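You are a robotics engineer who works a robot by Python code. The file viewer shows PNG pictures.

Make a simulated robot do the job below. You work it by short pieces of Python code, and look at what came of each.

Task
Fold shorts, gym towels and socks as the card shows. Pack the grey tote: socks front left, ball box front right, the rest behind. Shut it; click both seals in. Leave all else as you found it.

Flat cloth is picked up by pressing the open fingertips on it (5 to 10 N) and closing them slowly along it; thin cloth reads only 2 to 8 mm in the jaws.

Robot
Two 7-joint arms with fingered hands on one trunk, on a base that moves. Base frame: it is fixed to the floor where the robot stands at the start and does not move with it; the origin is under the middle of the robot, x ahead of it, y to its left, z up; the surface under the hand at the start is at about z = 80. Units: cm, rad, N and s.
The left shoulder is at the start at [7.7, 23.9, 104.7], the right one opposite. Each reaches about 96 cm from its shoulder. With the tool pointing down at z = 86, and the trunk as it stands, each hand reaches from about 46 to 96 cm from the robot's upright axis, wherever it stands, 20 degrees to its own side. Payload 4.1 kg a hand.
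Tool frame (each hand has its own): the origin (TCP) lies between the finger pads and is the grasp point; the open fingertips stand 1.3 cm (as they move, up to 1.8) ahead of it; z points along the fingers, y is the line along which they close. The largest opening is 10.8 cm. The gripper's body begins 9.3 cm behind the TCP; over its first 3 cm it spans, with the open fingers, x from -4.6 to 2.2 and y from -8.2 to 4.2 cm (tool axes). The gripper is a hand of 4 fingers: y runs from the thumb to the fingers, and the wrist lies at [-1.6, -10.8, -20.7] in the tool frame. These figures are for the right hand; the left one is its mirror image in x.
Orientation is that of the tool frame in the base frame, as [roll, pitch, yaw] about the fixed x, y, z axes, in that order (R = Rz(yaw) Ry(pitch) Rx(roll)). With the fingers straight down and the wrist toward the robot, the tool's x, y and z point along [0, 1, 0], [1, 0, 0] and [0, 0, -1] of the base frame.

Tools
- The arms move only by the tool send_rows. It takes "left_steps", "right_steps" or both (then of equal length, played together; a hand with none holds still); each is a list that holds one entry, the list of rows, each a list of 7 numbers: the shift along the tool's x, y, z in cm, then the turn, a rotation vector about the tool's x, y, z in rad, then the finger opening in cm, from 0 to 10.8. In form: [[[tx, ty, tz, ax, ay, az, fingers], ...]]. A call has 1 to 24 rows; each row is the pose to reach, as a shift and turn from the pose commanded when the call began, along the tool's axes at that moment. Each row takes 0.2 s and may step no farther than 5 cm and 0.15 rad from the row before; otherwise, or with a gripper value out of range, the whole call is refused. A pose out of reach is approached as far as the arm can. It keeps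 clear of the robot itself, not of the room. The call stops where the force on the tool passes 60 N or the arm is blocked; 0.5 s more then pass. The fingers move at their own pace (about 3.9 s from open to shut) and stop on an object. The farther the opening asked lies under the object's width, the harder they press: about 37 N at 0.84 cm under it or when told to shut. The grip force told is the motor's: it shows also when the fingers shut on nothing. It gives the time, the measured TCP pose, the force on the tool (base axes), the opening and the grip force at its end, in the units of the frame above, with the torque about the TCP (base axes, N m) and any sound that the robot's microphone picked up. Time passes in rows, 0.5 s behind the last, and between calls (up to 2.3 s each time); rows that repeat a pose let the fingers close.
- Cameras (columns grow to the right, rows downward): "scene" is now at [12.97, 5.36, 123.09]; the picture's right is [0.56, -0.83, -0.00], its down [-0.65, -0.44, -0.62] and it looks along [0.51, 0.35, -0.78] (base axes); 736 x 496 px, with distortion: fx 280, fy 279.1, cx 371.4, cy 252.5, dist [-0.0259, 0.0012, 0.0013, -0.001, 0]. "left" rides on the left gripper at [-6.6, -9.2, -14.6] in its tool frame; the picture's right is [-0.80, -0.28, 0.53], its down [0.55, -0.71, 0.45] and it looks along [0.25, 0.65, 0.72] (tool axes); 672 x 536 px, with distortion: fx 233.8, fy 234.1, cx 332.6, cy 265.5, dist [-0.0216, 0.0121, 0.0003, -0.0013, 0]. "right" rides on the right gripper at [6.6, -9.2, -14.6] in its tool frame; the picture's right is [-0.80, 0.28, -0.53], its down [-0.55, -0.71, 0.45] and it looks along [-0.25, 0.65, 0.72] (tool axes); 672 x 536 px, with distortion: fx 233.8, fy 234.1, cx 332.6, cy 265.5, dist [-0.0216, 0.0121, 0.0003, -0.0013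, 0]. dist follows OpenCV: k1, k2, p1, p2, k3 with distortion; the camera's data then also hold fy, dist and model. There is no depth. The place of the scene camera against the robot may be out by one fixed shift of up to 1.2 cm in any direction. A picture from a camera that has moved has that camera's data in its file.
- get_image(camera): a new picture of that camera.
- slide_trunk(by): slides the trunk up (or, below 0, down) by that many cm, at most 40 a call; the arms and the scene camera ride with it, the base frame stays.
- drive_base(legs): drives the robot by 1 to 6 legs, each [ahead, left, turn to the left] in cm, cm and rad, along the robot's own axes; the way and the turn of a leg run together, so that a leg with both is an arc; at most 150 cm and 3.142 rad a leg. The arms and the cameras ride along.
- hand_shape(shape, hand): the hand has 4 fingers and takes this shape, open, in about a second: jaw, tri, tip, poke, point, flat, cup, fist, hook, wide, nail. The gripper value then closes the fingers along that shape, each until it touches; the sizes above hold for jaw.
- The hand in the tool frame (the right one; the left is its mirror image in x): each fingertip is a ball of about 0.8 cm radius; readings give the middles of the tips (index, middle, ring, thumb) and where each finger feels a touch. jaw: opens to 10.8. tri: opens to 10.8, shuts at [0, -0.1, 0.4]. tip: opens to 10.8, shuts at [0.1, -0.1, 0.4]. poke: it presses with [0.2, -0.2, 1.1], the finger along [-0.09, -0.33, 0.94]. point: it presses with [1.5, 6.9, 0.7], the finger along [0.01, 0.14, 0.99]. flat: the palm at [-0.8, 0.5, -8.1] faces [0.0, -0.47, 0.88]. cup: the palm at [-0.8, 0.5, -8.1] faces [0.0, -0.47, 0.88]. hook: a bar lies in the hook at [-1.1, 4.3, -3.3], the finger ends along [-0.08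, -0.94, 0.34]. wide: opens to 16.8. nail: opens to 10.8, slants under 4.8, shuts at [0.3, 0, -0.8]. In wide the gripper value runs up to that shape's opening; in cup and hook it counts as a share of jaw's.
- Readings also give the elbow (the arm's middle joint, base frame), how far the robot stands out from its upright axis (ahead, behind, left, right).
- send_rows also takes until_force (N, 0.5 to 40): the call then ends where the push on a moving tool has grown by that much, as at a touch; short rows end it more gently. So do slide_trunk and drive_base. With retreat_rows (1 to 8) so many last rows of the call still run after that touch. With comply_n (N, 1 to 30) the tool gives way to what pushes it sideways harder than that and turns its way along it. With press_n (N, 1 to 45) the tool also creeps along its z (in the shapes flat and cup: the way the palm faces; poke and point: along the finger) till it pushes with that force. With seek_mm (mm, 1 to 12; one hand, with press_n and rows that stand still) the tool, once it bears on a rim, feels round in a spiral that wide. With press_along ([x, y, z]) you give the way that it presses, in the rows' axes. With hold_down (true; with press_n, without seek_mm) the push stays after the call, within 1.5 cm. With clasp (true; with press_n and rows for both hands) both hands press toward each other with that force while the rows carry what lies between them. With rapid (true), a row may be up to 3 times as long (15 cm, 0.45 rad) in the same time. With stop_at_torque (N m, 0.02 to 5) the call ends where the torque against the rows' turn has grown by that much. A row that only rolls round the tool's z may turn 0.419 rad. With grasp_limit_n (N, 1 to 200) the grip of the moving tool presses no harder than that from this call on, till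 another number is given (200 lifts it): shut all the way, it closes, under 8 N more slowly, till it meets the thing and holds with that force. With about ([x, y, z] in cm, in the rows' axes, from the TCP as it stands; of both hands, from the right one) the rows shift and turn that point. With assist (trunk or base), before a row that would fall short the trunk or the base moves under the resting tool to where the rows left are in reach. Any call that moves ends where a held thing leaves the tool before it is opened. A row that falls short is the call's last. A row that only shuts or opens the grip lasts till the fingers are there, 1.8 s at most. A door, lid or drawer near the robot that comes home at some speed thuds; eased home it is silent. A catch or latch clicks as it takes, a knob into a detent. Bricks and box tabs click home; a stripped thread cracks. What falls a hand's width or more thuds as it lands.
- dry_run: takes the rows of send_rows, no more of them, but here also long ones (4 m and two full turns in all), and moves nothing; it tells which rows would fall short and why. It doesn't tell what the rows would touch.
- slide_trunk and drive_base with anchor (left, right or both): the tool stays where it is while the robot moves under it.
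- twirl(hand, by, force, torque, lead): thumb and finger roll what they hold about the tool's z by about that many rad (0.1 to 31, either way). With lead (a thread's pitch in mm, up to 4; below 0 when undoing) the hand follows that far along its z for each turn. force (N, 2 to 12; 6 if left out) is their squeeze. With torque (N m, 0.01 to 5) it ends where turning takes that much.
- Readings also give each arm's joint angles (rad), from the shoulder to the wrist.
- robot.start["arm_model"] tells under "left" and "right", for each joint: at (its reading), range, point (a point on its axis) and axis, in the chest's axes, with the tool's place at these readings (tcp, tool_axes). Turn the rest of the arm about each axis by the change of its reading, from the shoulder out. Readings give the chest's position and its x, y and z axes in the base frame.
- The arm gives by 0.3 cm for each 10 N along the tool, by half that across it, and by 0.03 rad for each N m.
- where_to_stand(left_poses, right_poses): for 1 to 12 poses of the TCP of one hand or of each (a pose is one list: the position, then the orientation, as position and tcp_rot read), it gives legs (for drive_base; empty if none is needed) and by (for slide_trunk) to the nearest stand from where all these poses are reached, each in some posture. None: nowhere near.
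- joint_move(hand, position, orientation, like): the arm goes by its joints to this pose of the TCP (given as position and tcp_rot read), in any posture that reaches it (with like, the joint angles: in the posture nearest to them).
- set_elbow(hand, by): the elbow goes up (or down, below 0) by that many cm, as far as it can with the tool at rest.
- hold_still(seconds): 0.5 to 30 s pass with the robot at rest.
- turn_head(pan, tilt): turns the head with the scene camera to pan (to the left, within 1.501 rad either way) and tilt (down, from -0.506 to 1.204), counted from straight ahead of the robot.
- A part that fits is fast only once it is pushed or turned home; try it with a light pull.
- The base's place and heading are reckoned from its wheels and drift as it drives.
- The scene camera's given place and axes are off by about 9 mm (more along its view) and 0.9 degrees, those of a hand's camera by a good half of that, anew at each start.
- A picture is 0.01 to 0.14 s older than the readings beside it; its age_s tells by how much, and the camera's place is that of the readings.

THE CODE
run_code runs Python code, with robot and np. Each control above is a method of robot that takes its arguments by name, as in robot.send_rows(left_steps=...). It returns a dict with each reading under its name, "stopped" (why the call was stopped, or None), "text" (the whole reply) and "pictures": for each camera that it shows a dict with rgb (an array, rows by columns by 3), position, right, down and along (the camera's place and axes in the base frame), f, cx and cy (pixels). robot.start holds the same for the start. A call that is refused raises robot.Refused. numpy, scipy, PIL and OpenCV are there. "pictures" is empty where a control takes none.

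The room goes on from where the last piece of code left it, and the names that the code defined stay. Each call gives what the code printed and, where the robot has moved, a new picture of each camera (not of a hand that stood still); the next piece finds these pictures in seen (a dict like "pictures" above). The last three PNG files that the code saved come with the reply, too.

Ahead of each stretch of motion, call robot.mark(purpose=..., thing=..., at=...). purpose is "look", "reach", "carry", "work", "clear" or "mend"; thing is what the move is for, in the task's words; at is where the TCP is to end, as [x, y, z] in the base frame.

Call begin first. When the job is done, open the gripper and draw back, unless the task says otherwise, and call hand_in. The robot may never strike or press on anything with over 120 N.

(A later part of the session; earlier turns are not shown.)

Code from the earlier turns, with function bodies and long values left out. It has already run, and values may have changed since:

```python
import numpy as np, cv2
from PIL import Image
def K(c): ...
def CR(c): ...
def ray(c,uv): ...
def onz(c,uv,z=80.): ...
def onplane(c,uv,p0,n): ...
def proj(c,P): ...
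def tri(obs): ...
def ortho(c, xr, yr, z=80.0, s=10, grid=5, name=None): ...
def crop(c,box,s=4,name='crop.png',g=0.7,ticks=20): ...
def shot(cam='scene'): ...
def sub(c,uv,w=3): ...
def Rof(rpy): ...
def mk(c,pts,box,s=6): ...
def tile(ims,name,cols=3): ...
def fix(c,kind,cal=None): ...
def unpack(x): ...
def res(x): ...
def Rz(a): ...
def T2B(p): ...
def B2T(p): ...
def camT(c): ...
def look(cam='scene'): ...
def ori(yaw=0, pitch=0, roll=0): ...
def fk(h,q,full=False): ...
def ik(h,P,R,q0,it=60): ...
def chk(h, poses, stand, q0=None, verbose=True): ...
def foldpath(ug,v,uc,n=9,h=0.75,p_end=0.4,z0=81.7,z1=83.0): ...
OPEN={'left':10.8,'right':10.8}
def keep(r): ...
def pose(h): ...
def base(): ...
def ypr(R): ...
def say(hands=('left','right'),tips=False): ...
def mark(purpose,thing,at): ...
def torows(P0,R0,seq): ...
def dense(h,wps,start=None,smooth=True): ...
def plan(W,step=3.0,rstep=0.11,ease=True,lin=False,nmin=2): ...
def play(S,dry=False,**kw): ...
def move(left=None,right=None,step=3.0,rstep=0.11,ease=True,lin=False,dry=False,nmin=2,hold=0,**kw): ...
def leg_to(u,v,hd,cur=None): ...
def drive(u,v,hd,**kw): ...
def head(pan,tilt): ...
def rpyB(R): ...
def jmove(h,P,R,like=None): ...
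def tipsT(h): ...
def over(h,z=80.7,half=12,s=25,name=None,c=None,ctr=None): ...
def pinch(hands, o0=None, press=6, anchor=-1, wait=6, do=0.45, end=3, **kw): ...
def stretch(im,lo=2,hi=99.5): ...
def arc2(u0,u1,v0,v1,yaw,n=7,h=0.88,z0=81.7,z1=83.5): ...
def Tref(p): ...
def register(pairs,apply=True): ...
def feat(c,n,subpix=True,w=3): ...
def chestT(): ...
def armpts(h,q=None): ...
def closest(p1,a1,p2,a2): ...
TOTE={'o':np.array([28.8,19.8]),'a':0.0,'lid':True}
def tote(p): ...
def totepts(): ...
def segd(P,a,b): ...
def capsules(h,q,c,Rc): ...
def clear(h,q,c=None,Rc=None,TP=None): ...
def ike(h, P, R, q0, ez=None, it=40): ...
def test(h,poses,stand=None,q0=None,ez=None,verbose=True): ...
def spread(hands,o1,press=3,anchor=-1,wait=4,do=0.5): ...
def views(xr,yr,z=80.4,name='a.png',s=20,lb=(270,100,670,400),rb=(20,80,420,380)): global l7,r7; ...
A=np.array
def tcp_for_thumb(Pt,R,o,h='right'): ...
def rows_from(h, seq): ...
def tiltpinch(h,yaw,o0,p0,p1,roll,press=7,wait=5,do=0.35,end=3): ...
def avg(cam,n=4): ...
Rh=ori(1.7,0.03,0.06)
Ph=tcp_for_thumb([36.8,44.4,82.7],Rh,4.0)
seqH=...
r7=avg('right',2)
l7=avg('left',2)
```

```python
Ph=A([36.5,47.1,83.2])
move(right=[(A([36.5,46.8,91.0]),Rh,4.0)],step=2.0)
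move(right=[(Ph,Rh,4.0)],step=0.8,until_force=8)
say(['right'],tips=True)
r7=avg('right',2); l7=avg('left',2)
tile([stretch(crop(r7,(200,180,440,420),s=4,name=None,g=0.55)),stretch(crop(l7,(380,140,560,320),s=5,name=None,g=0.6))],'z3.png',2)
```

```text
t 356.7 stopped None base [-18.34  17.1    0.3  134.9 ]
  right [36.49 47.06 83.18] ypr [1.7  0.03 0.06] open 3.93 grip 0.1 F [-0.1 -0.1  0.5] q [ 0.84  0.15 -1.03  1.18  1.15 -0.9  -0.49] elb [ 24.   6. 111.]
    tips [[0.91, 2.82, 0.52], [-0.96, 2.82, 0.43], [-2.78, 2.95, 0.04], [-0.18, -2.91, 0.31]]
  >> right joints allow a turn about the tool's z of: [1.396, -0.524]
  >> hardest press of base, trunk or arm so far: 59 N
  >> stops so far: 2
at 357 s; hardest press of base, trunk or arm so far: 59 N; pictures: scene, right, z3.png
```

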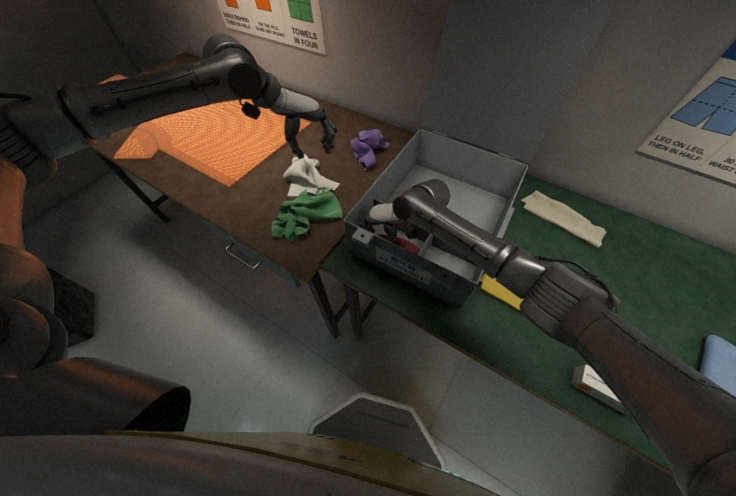

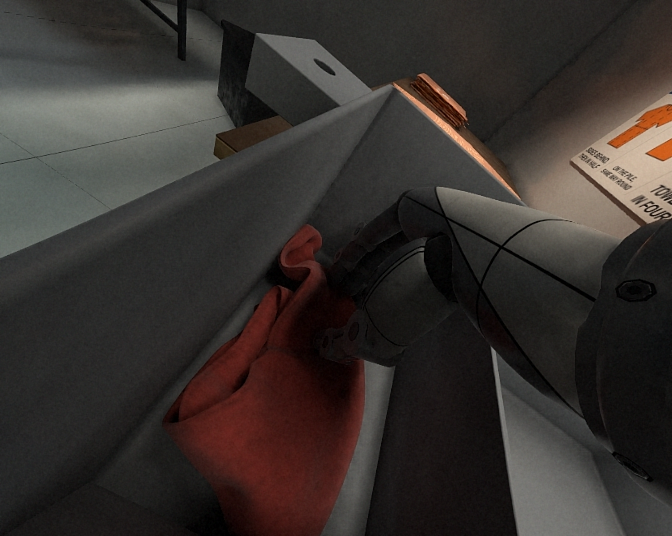

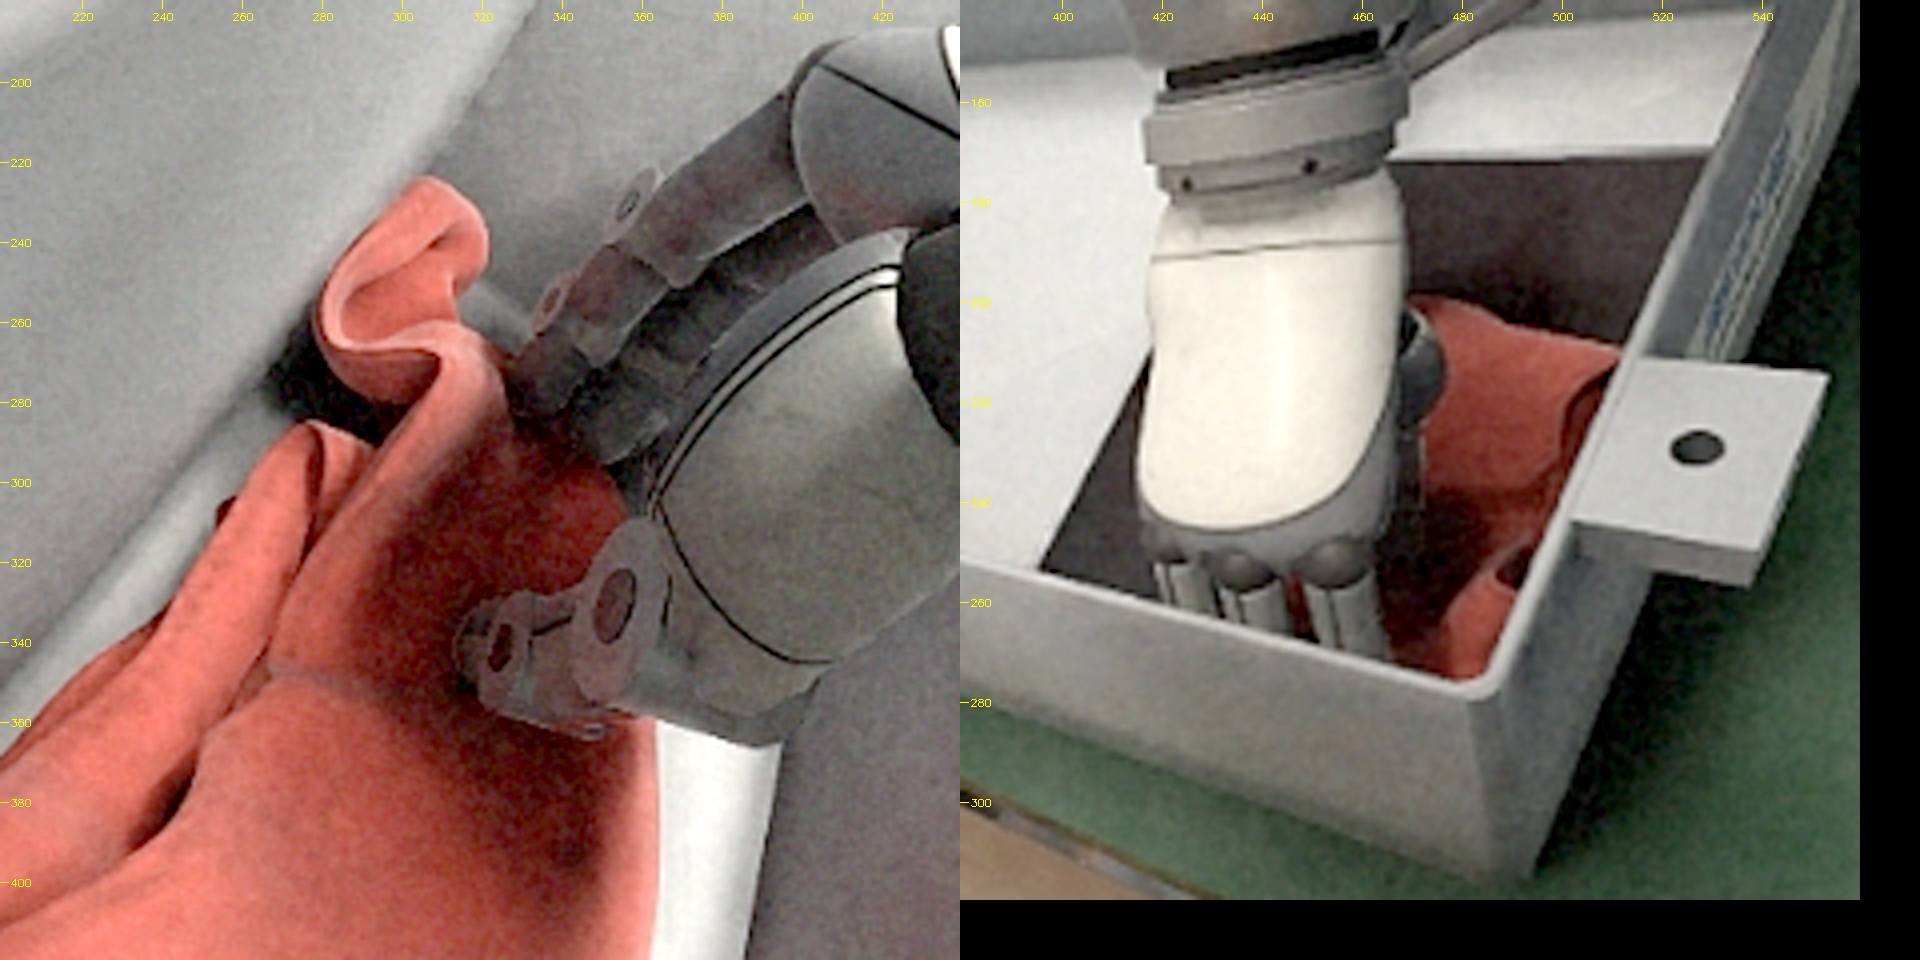

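```python
move(right=[(A([36.5,47.1,82.65]),Rh,4.0)],step=0.3,until_force=5)
say(['right'])
rows=tiltpinch('right',1.7,4.0,0.03,-0.12,0.06,wait=0,do=0.35,end=3)
keep(robot.send_rows(right_steps=[rows])); OPEN['right']=0.0
say(['right'],tips=True)
PR,_=pose('right')
move(right=[(PR+[0.2,-1.0,4.5],ori(1.68,-0.05,0.05),0)],step=1.0)
say(['right'])
r7=avg('right',2); l7=avg('left',2)
tile([stretch(crop(r7,(180,200,420,440),s=4,name=None,g=0.55)),stretch(crop(l7,(380,140,560,320),s=5,name=None,g=0.6))],'z3.png',2)
```

```text
t 358.1 stopped None base [-18.34  17.1    0.3  134.9 ]
  right [36.53 47.14 82.73] ypr [1.7  0.03 0.06] open 4.16 grip 0.0 F [ 1.  -0.9  1.7] q [ 0.85  0.14 -1.03  1.15  1.16 -0.89 -0.5 ] elb [ 24.   7. 110.]
  >> right joints allow a turn about the tool's z of: [1.396, -0.524]
  >> hardest press of base, trunk or arm so far: 59 N
  >> stops so far: 2
t 360.8 stopped None base [-18.34  17.1    0.3  134.9 ]
  right [36.76 45.57 82.53] ypr [ 1.7  -0.12  0.06] open 0.78 grip 17.5 F [0.5 2.  1.5] q [ 0.89  0.13 -1.08  1.14  1.1  -0.99 -0.41] elb [ 25.   7. 112.]
    tips [[0.76, 1.01, 0.33], [-0.94, 1.13, 0.4], [-2.83, 0.69, 0.05], [-0.02, -0.63, 0.11]]
  >> left_mean force: [0.02, -0.64, -0.45]
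  >> right_mean force: [0.28, 2.11, 1.34]
  >> right joints allow a turn about the tool's z of: [1.571, -0.524]
  >> hardest press of base, trunk or arm so far: 59 N
  >> stops so far: 2
t 362.7 stopped None base [-18.34  17.1    0.3  134.84]
  right [36.94 44.61 87.  ] ypr [ 1.69 -0.05  0.05] open 0.78 grip 18.0 F [0.9 0.2 0.9] q [ 0.87  0.24 -1.04  1.34  1.1  -1.01 -0.33] elb [ 26.   4. 112.]
  >> right joints allow a turn about the tool's z of: [1.745, -0.873]
  >> hardest press of base, trunk or arm so far: 59 N
  >> stops so far: 2
at 363 s; hardest press of base, trunk or arm so far: 59 N; pictures: scene, right, z3.png
```

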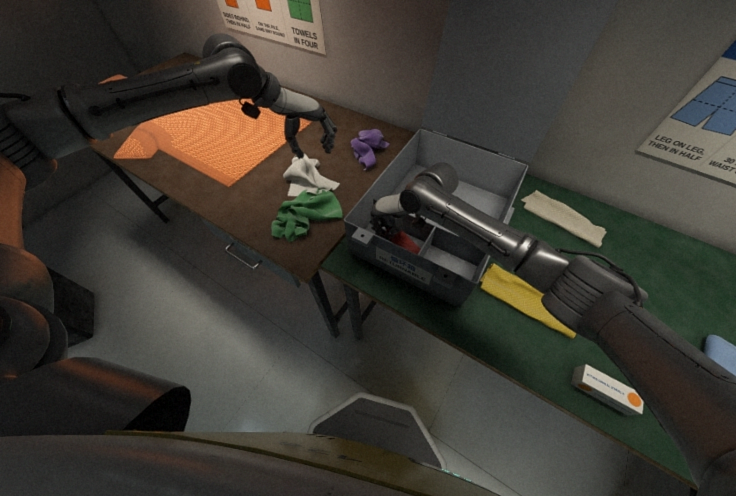

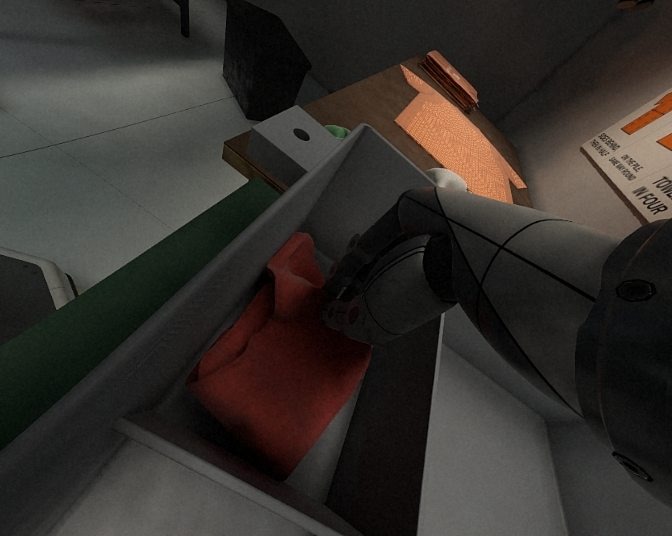

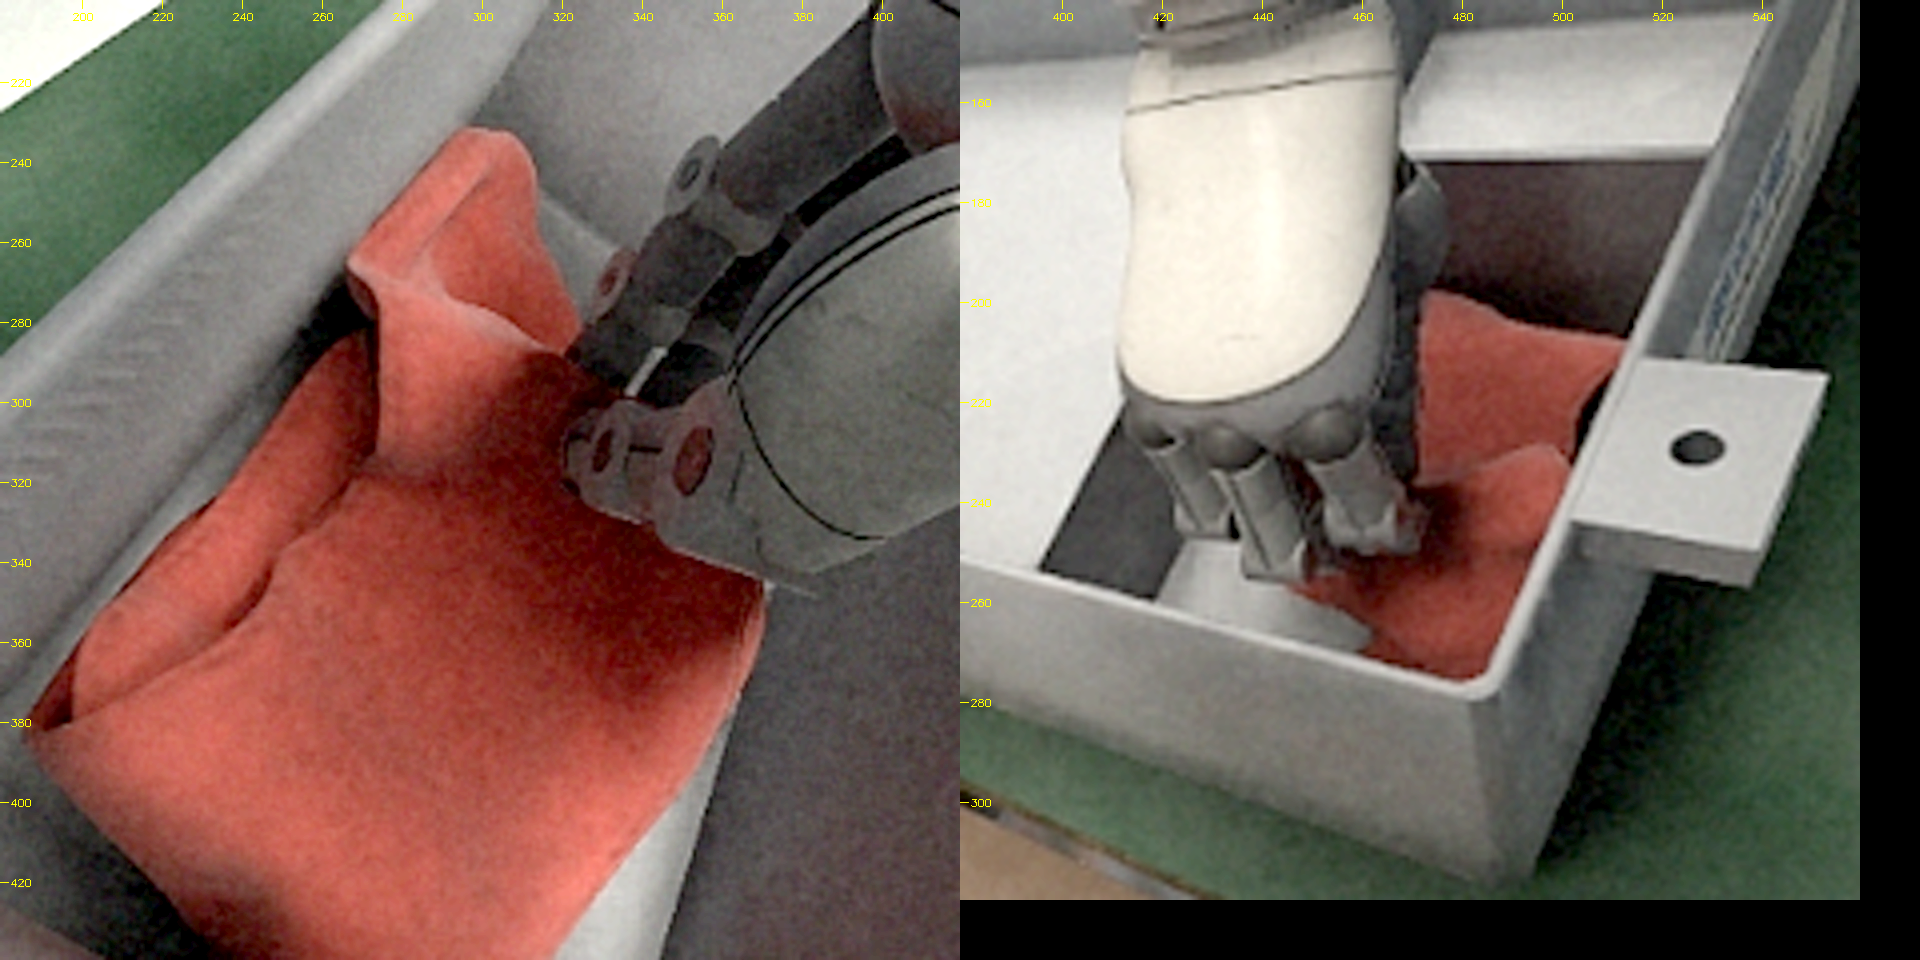

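```python
move(right=[(A([37.2,42.5,90.3]),ori(1.62,0.0,0.04),0),(A([37.6,39.5,92.3]),ori(1.5,0.1,0.03),0)],step=1.0)
say(['right'])
r7=avg('right',2); l7=avg('left',3)
tile([stretch(crop(r7,(180,200,420,440),s=4,name=None,g=0.55)),stretch(crop(l7,(400,140,540,300),s=6,name=None,g=0.55))],'z3.png',2)
```

```text
t 365.2 stopped None base [-18.34  17.1    0.3  134.84]
  right [37.53 39.42 92.23] ypr [1.5  0.1  0.03] open 0.75 grip 18.1 F [-0.8  0.9  1.2] q [ 0.71  0.42 -0.94  1.7   0.91 -0.98 -0.08] elb [ 25.  -5. 110.]
  >> right joints allow a turn about the tool's z of: [1.745, -2.967]
  >> hardest press of base, trunk or arm so far: 59 N
  >> stops so far: 2
at 365 s; hardest press of base, trunk or arm so far: 59 N; pictures: scene, right, z3.png
```

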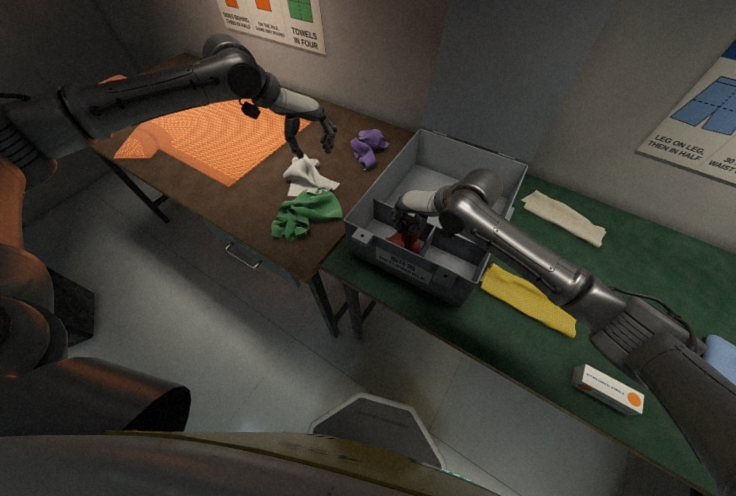

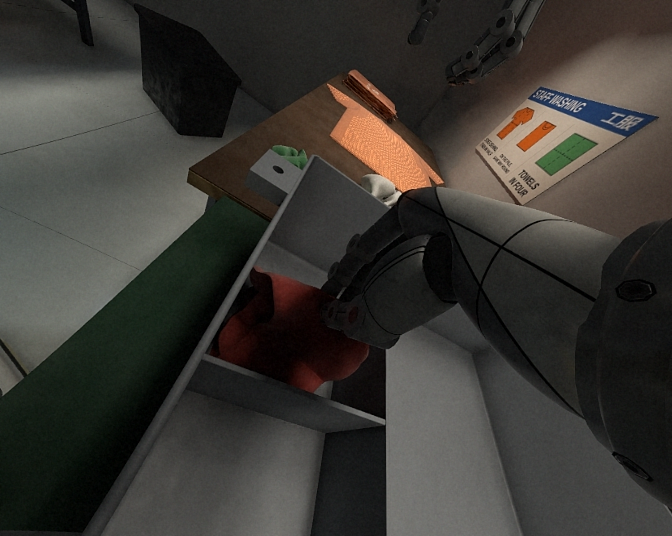

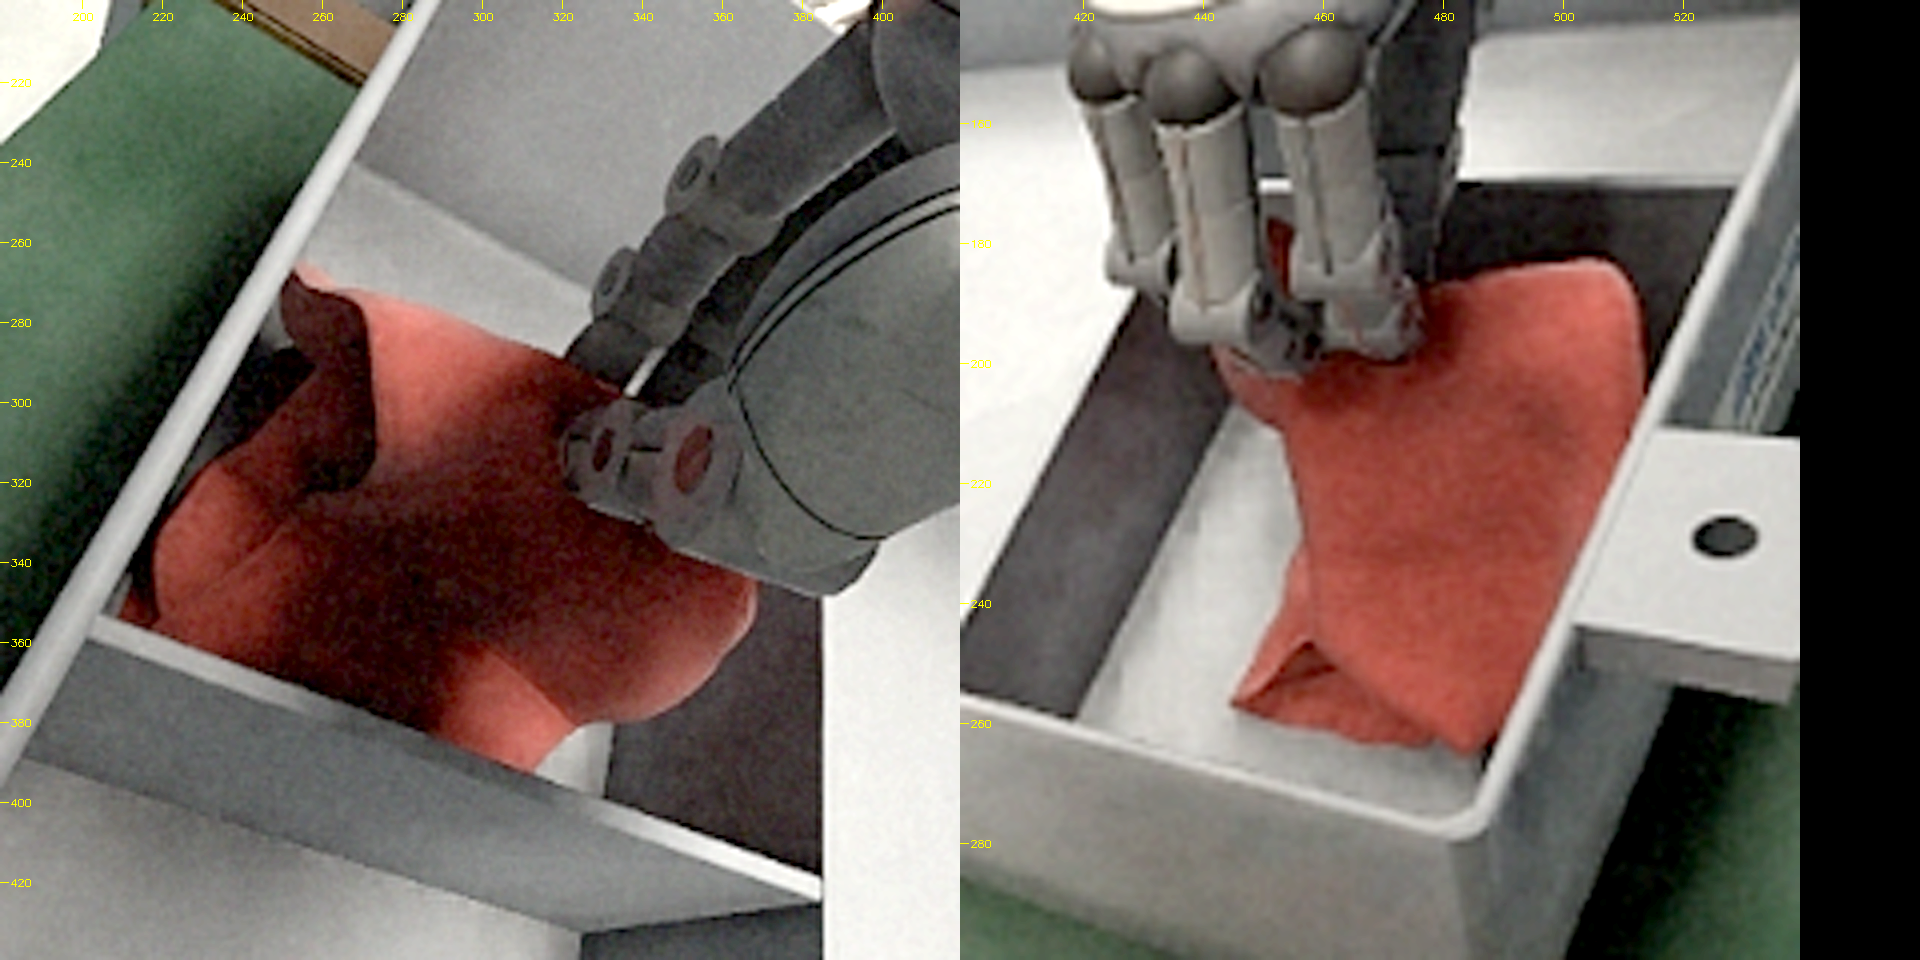

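```python
c0=avg('scene',4)
print(l7['position'])
for uv in [(445,257),(458,246),(478,263),(485,264),(453,212),(510,184)]:
    print(uv,[np.round(onz(l7,uv,z),1) for z in (81.2,84,88)])
tile([stretch(ortho(l7,(26,48),(30,56),z=81.3,s=34,grid=2)),stretch(crop(c0,(370,195,450,275),s=10,name=None,g=0.55))],'z3.png',2)
```

```text
[ 25.16  64.63 122.3 ]
(445, 257) [array([[40.4, 46.2, 81.2]]), array([[39.3, 47.5, 84. ]]), array([[37.8, 49.3, 88. ]])]
(458, 246) [array([[39.1, 43.5, 81.2]]), array([[38.2, 44.9, 84. ]]), array([[36.8, 47. , 88. ]])]
(478, 263) [array([[34.9, 45.8, 81.2]]), array([[34.3, 47.1, 84. ]]), array([[33.3, 49. , 88. ]])]
(485, 264) [array([[33.9, 45.7, 81.2]]), array([[33.3, 47. , 84. ]]), array([[32.5, 48.9, 88. ]])]
(453, 212) [array([[42.8, 36.4, 81.2]]), array([[41.6, 38.4, 84. ]]), array([[39.9, 41.1, 88. ]])]
(510, 184) [array([[35.6, 29.1, 81.2]]), array([[34.9, 31.5, 84. ]]), array([[33.8, 35. , 88. ]])]
at 365 s; hardest press of base, trunk or arm so far: 59 N; pictures: z3.png
```

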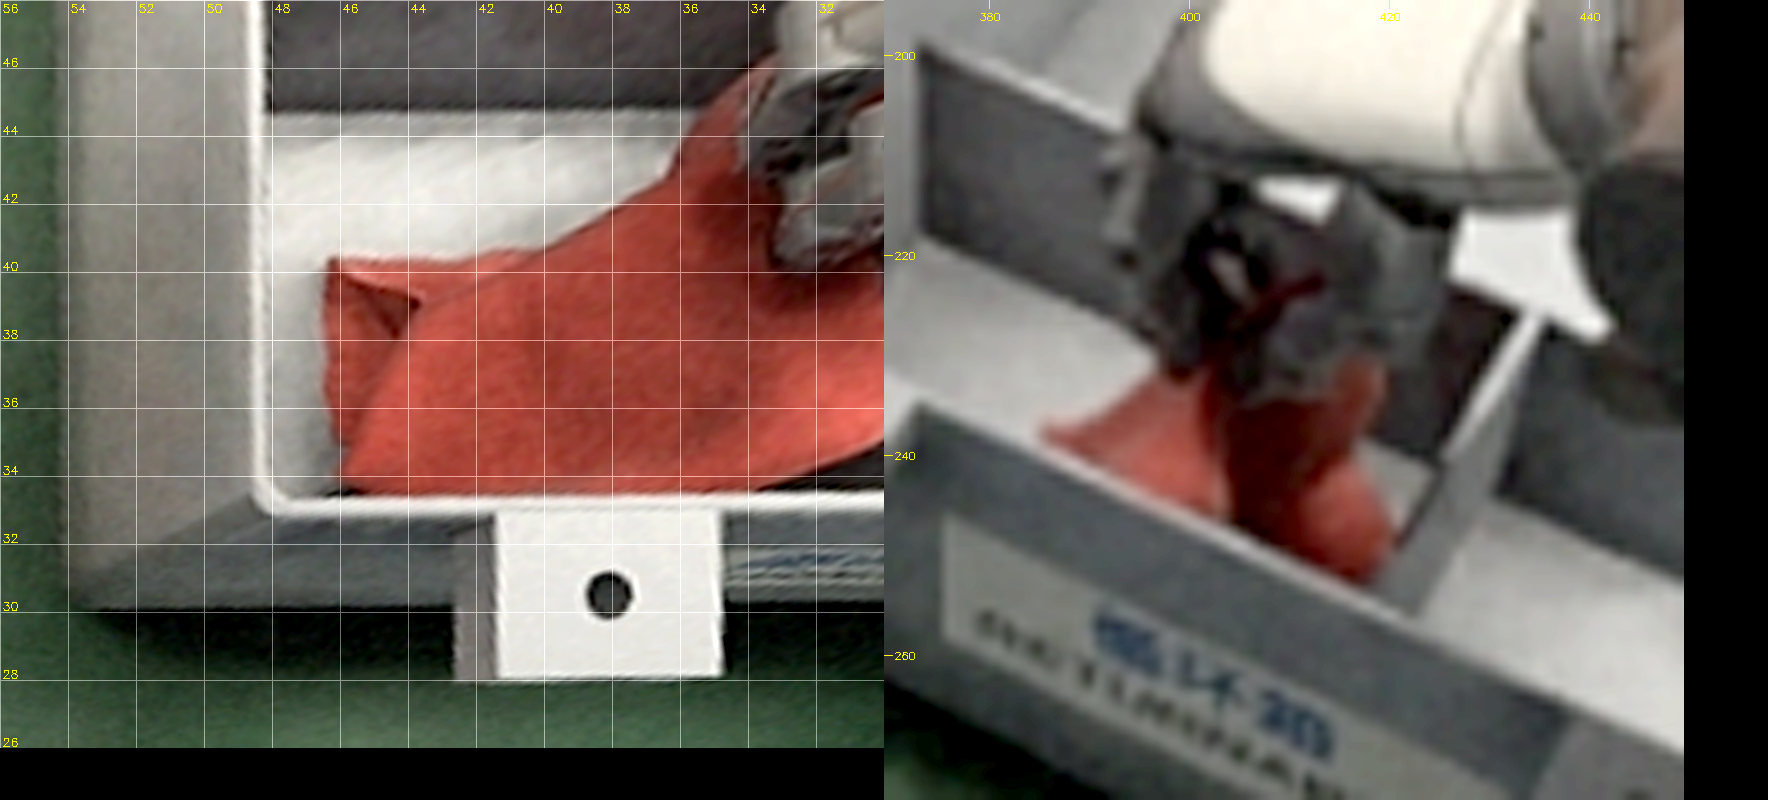

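```python
print(tri([(l7,(485,264.5)),(c0,(385,237.5))]))
for z in (82,84,86,88): print(z,np.round(onz(c0,(385,237.5),z),1),np.round(onz(l7,(485,264.5),z),1),np.round(onz(r7,(253,264),z),1))
print(tri([(l7,(510,184)),(r7,(272,282))]), tri([(l7,(453,212)),(r7,(368,345))]))
```

```text
(array([35.3 , 45.84, 84.35]), [2.3091080716303014, 2.309108071630294])
82 [[39.2 45.9 82. ]] [[33.7 46.2 82. ]] [[30.7 47.3 82. ]]
84 [[38.  45.2 84. ]] [[33.3 47.1 84. ]] [[30.7 45.8 84. ]]
86 [[36.7 44.6 86. ]] [[32.9 48.  86. ]] [[30.7 44.2 86. ]]
88 [[35.4 43.9 88. ]] [[32.5 48.9 88. ]] [[30.7 42.6 88. ]]
(array([32.6 , 38.71, 92.3 ]), [0.15403461957554, 0.15403461957555584]) (array([41.86, 40.08, 88.  ]), [1.8708764593556366, 1.8708764593556453])
at 365 s; hardest press of base, trunk or arm so far: 59 N; pictures: none, as the robot has not moved
```

```python
def virt(c,P_now,R_now,P,R):
    d=dict(c); M=R@R_now.T
    d['position']=P+M@(A(c['position'])-P_now)
    for k in ('right','down','along'): d[k]=M@A(c[k])
    return d
Pn,Rn=pose('right')
v1=virt(r7,Pn,Rn,A([36.49,47.06,83.18]),ori(1.7,0.03,0.06)); v2=virt(r7,Pn,Rn,A([36.94,44.61,87.0]),ori(1.69,-0.05,0.05))
for z in (82,83,84):
    p=onz(v1,(278,285),z)[0]; print(np.round(p,1),proj(v2,p).round(),proj(r7,p).round())
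r7=avg('right',8)
im=crop(r7,(200,250,380,400),s=7,name=None,g=0.45); Image.fromarray(stretch(im)).save('z3.png')
```

```text
[32.1 46.4 82. ] [[276. 278.]] [[260. 275.]]
[32.1 45.7 83. ] [[276. 279.]] [[261. 275.]]
[32.1 45.1 84. ] [[275. 280.]] [[262. 274.]]
at 365 s; hardest press of base, trunk or arm so far: 59 N; pictures: z3.png
```

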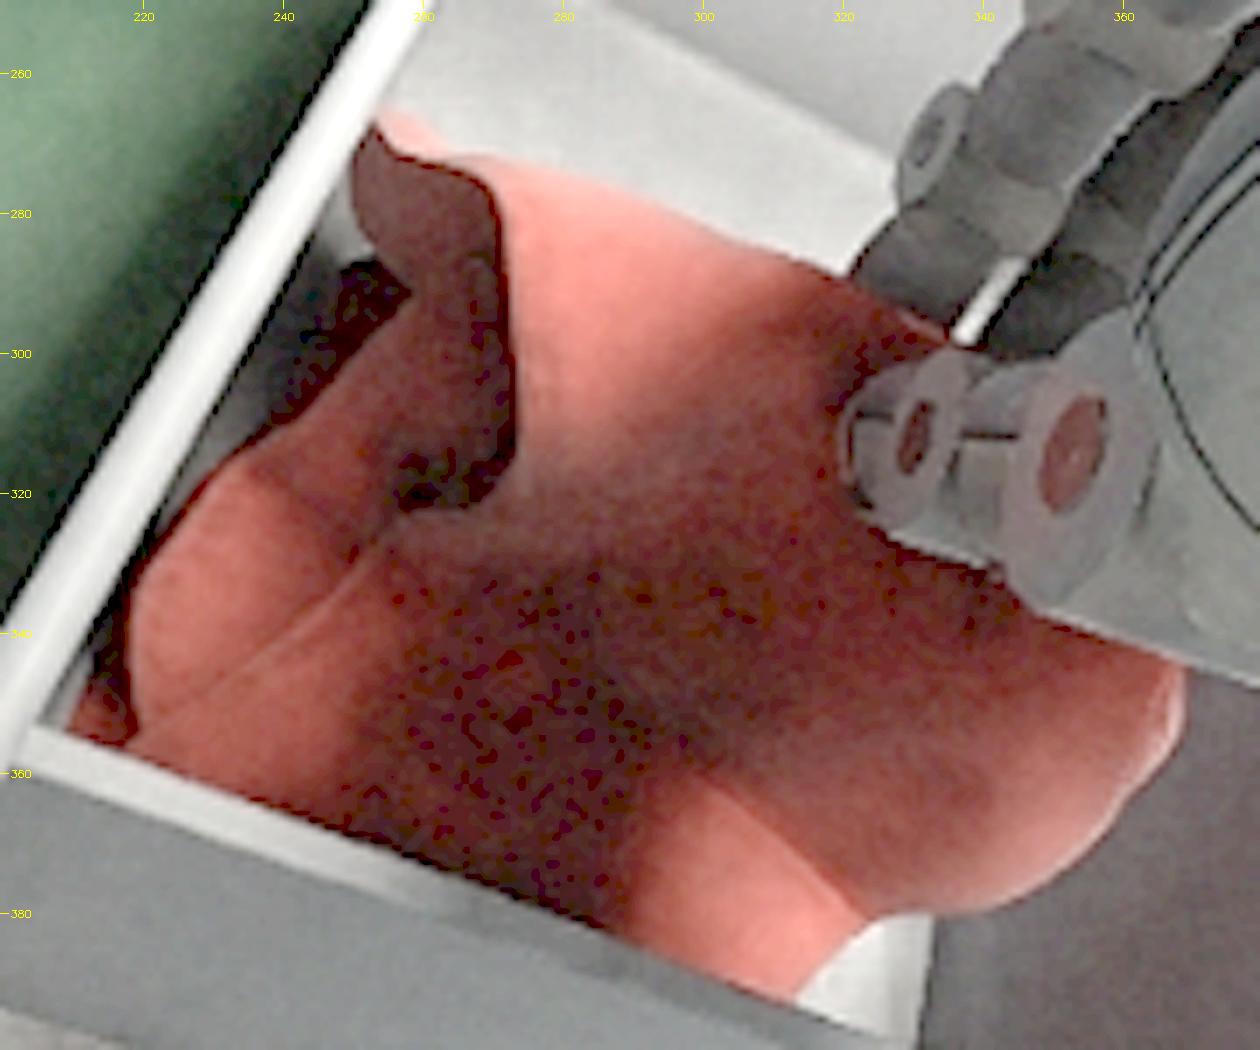

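```python
W=[(A([38.3,37.3,93.8]),ori(1.42,-0.5,0.0),0)]
test('right',[(w[0],w[1]) for w in W])
move(right=W,step=1.0,rstep=0.07)
say(['right'])
r7=avg('right',3); l7=avg('left',3)
tile([stretch(crop(r7,(180,200,420,440),s=4,name=None,g=0.55)),stretch(crop(l7,(400,140,540,300),s=6,name=None,g=0.55))],'z3.png',2)
```

```text
right [38.3 37.3 93.8] err 0.0 margin 0.51 j5 elbow [ 29.   5. 116.] clear palm 7.4 fore 16.2
t 367.9 stopped None base [-18.34  17.1    0.3  134.84]
  right [38.33 37.3  93.82] ypr [ 1.42 -0.5   0.  ] open 0.29 grip 17.9 F [ 1.1 -0.6 -0.1] q [ 1.01  0.28 -1.08  1.47  0.99 -1.5   0.13] elb [ 29.   4. 116.]
  >> right joints allow a turn about the tool's z of: [2.269, -1.047]
  >> hardest press of base, trunk or arm so far: 59 N
  >> stops so far: 2
at 368 s; hardest press of base, trunk or arm so far: 59 N; pictures: scene, right, z3.png
```

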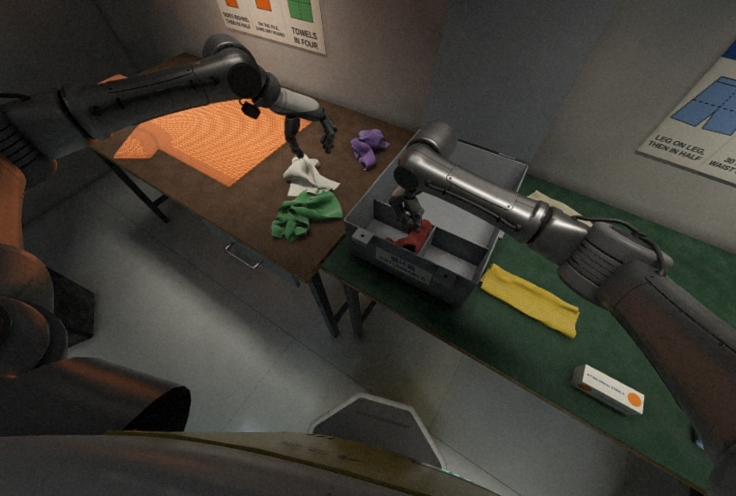

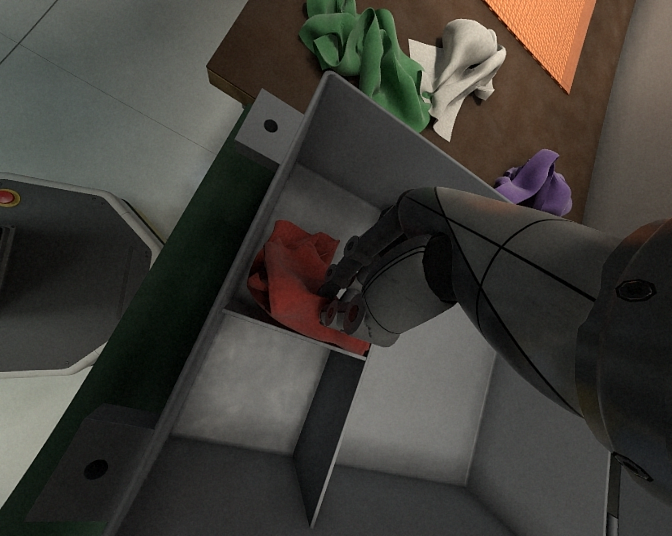

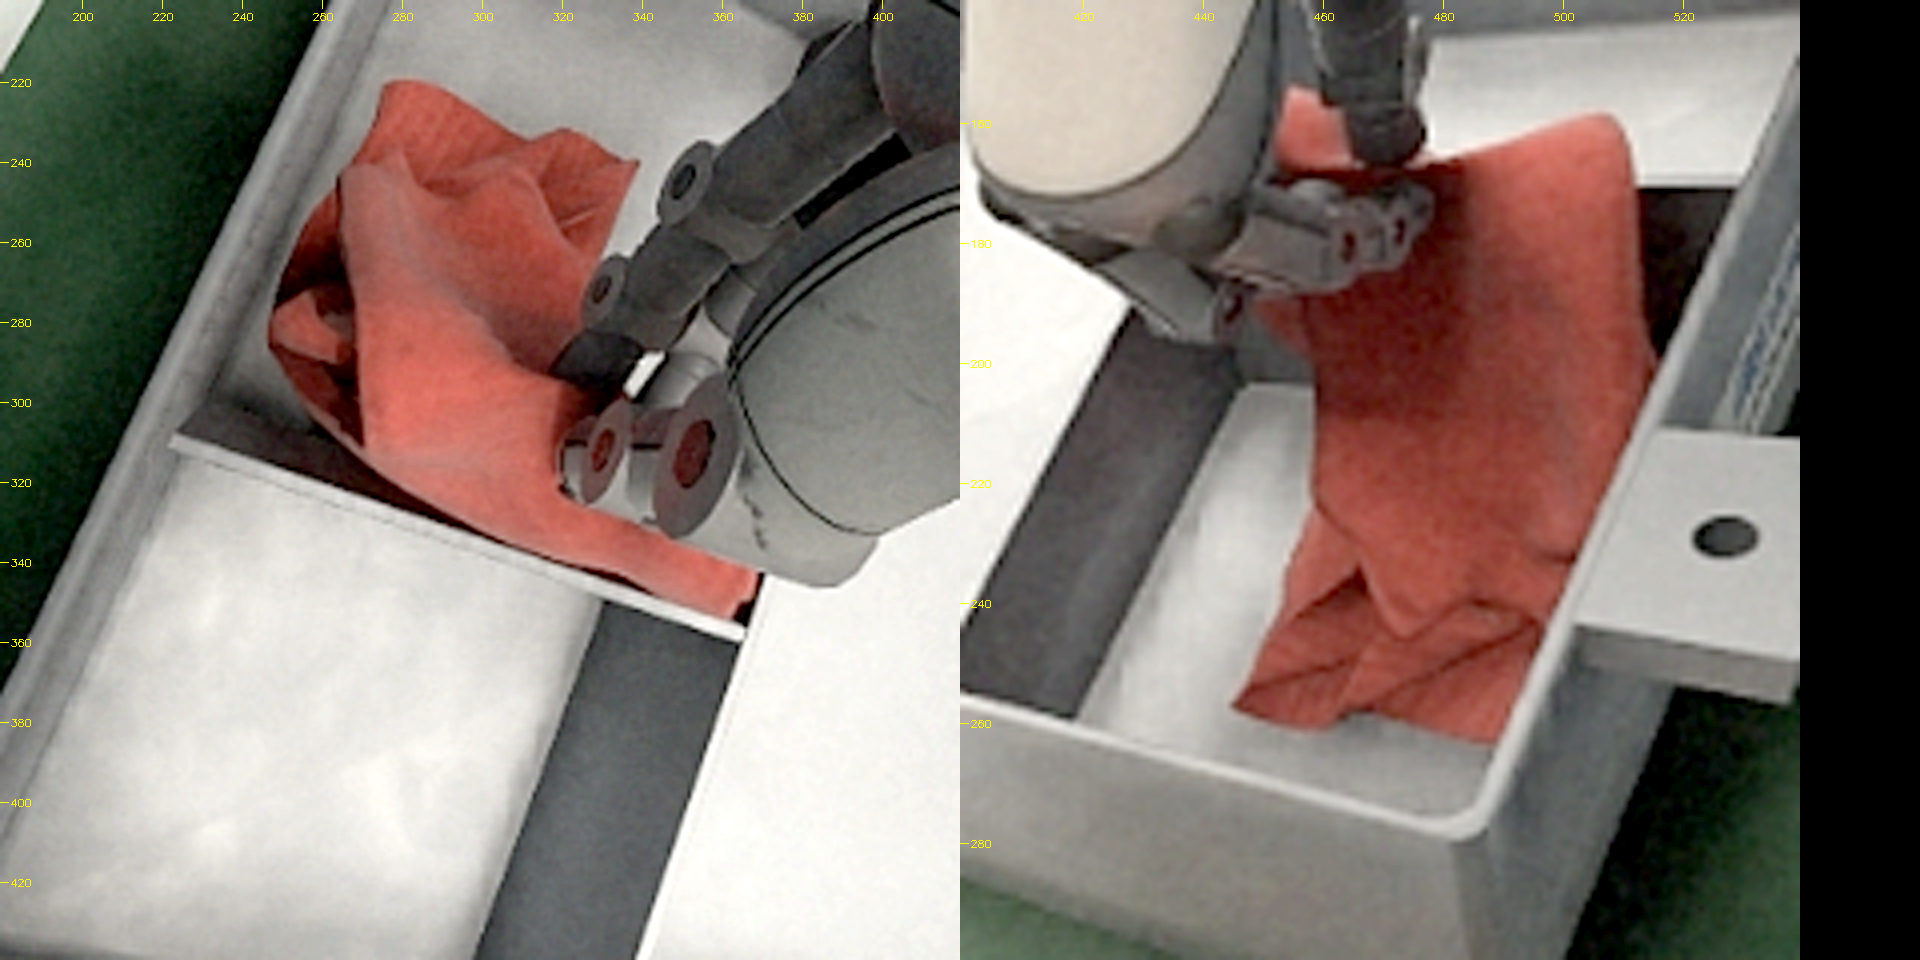

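```python
for a,b in [((474,246),(309,241)),((458,223),(324,262)),((497,244),(280,238)),((445,257),(339,240))]:
    print(tri([(l7,a),(r7,b)]))
r7=avg('right',6)
Image.fromarray(stretch(crop(r7,(235,205,380,360),s=7,name=None,g=0.5))).save('z3.png')
```

```text
(array([36.22, 43.75, 82.84]), [0.024328293644078652, 0.02432829364409329])
(array([38.73, 41.68, 85.81]), [0.44040023092895253, 0.44040023092893177])
(array([33.06, 42.57, 82.85]), [0.13986180089086428, 0.1398618008908629])
(array([40.34, 46.19, 81.08]), [0.06056482567368013, 0.0605648256736792])
at 369 s; hardest press of base, trunk or arm so far: 59 N; pictures: z3.png
```

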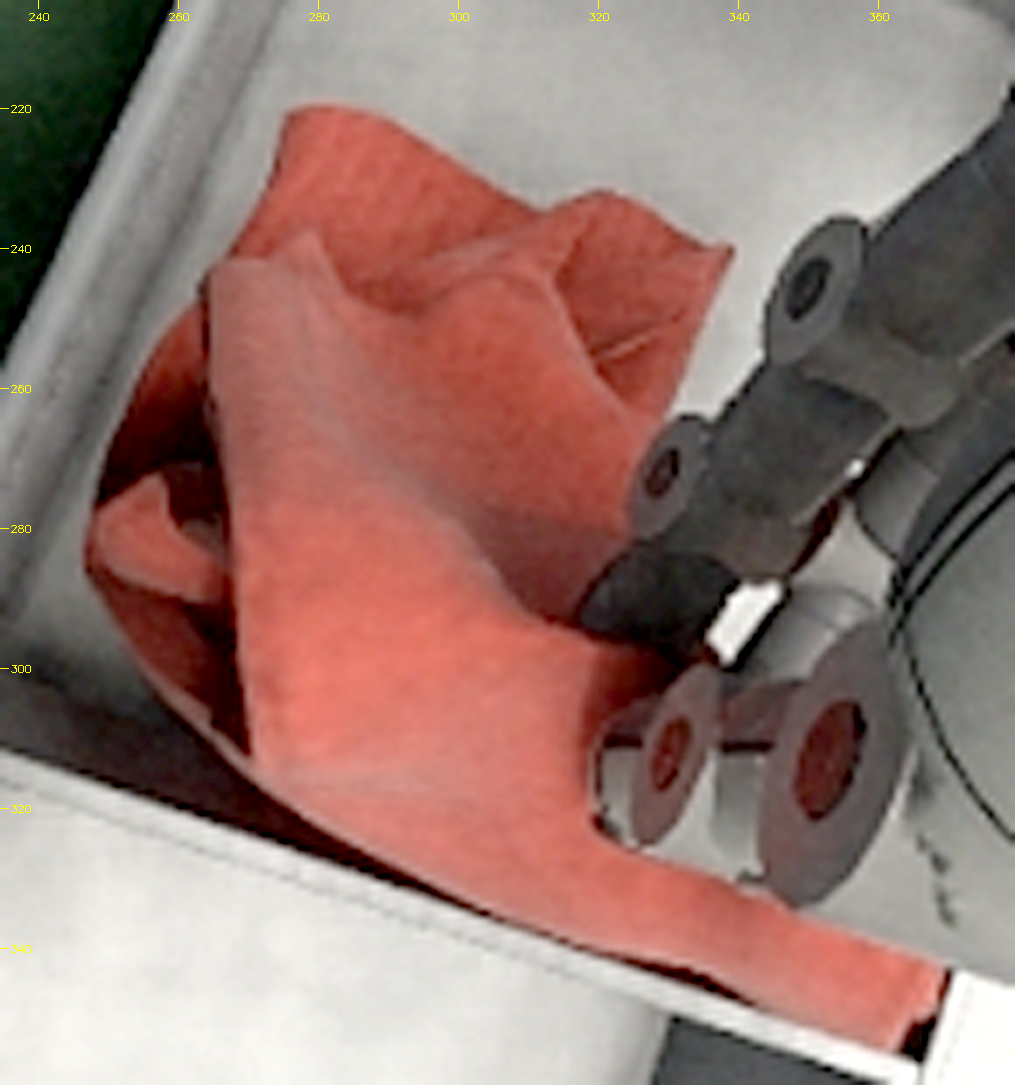

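```python
move(right=[(A([38.8,36.0,96.8]),ori(1.42,-0.5,0.0),0)],step=0.8)
say(['right'])
r7=avg('right',3); l7=avg('left',3)
tile([stretch(crop(r7,(220,200,400,360),s=5,name=None,g=0.5)),stretch(crop(l7,(410,120,540,280),s=6,name=None,g=0.5))],'z3.png',2)
```

```text
t 371.1 stopped None base [-18.34  17.1    0.3  134.84]
  right [38.82 36.03 96.8 ] ypr [ 1.42 -0.5   0.  ] open 0.23 grip 18.0 F [-0.7  0.7 -0.9] q [ 1.02  0.33 -1.04  1.54  1.03 -1.55  0.14] elb [ 30.   3. 118.]
  >> right joints allow a turn about the tool's z of: [2.443, -1.222]
  >> hardest press of base, trunk or arm so far: 59 N
  >> stops so far: 2
at 371 s; hardest press of base, trunk or arm so far: 59 N; pictures: scene, right, z3.png
```

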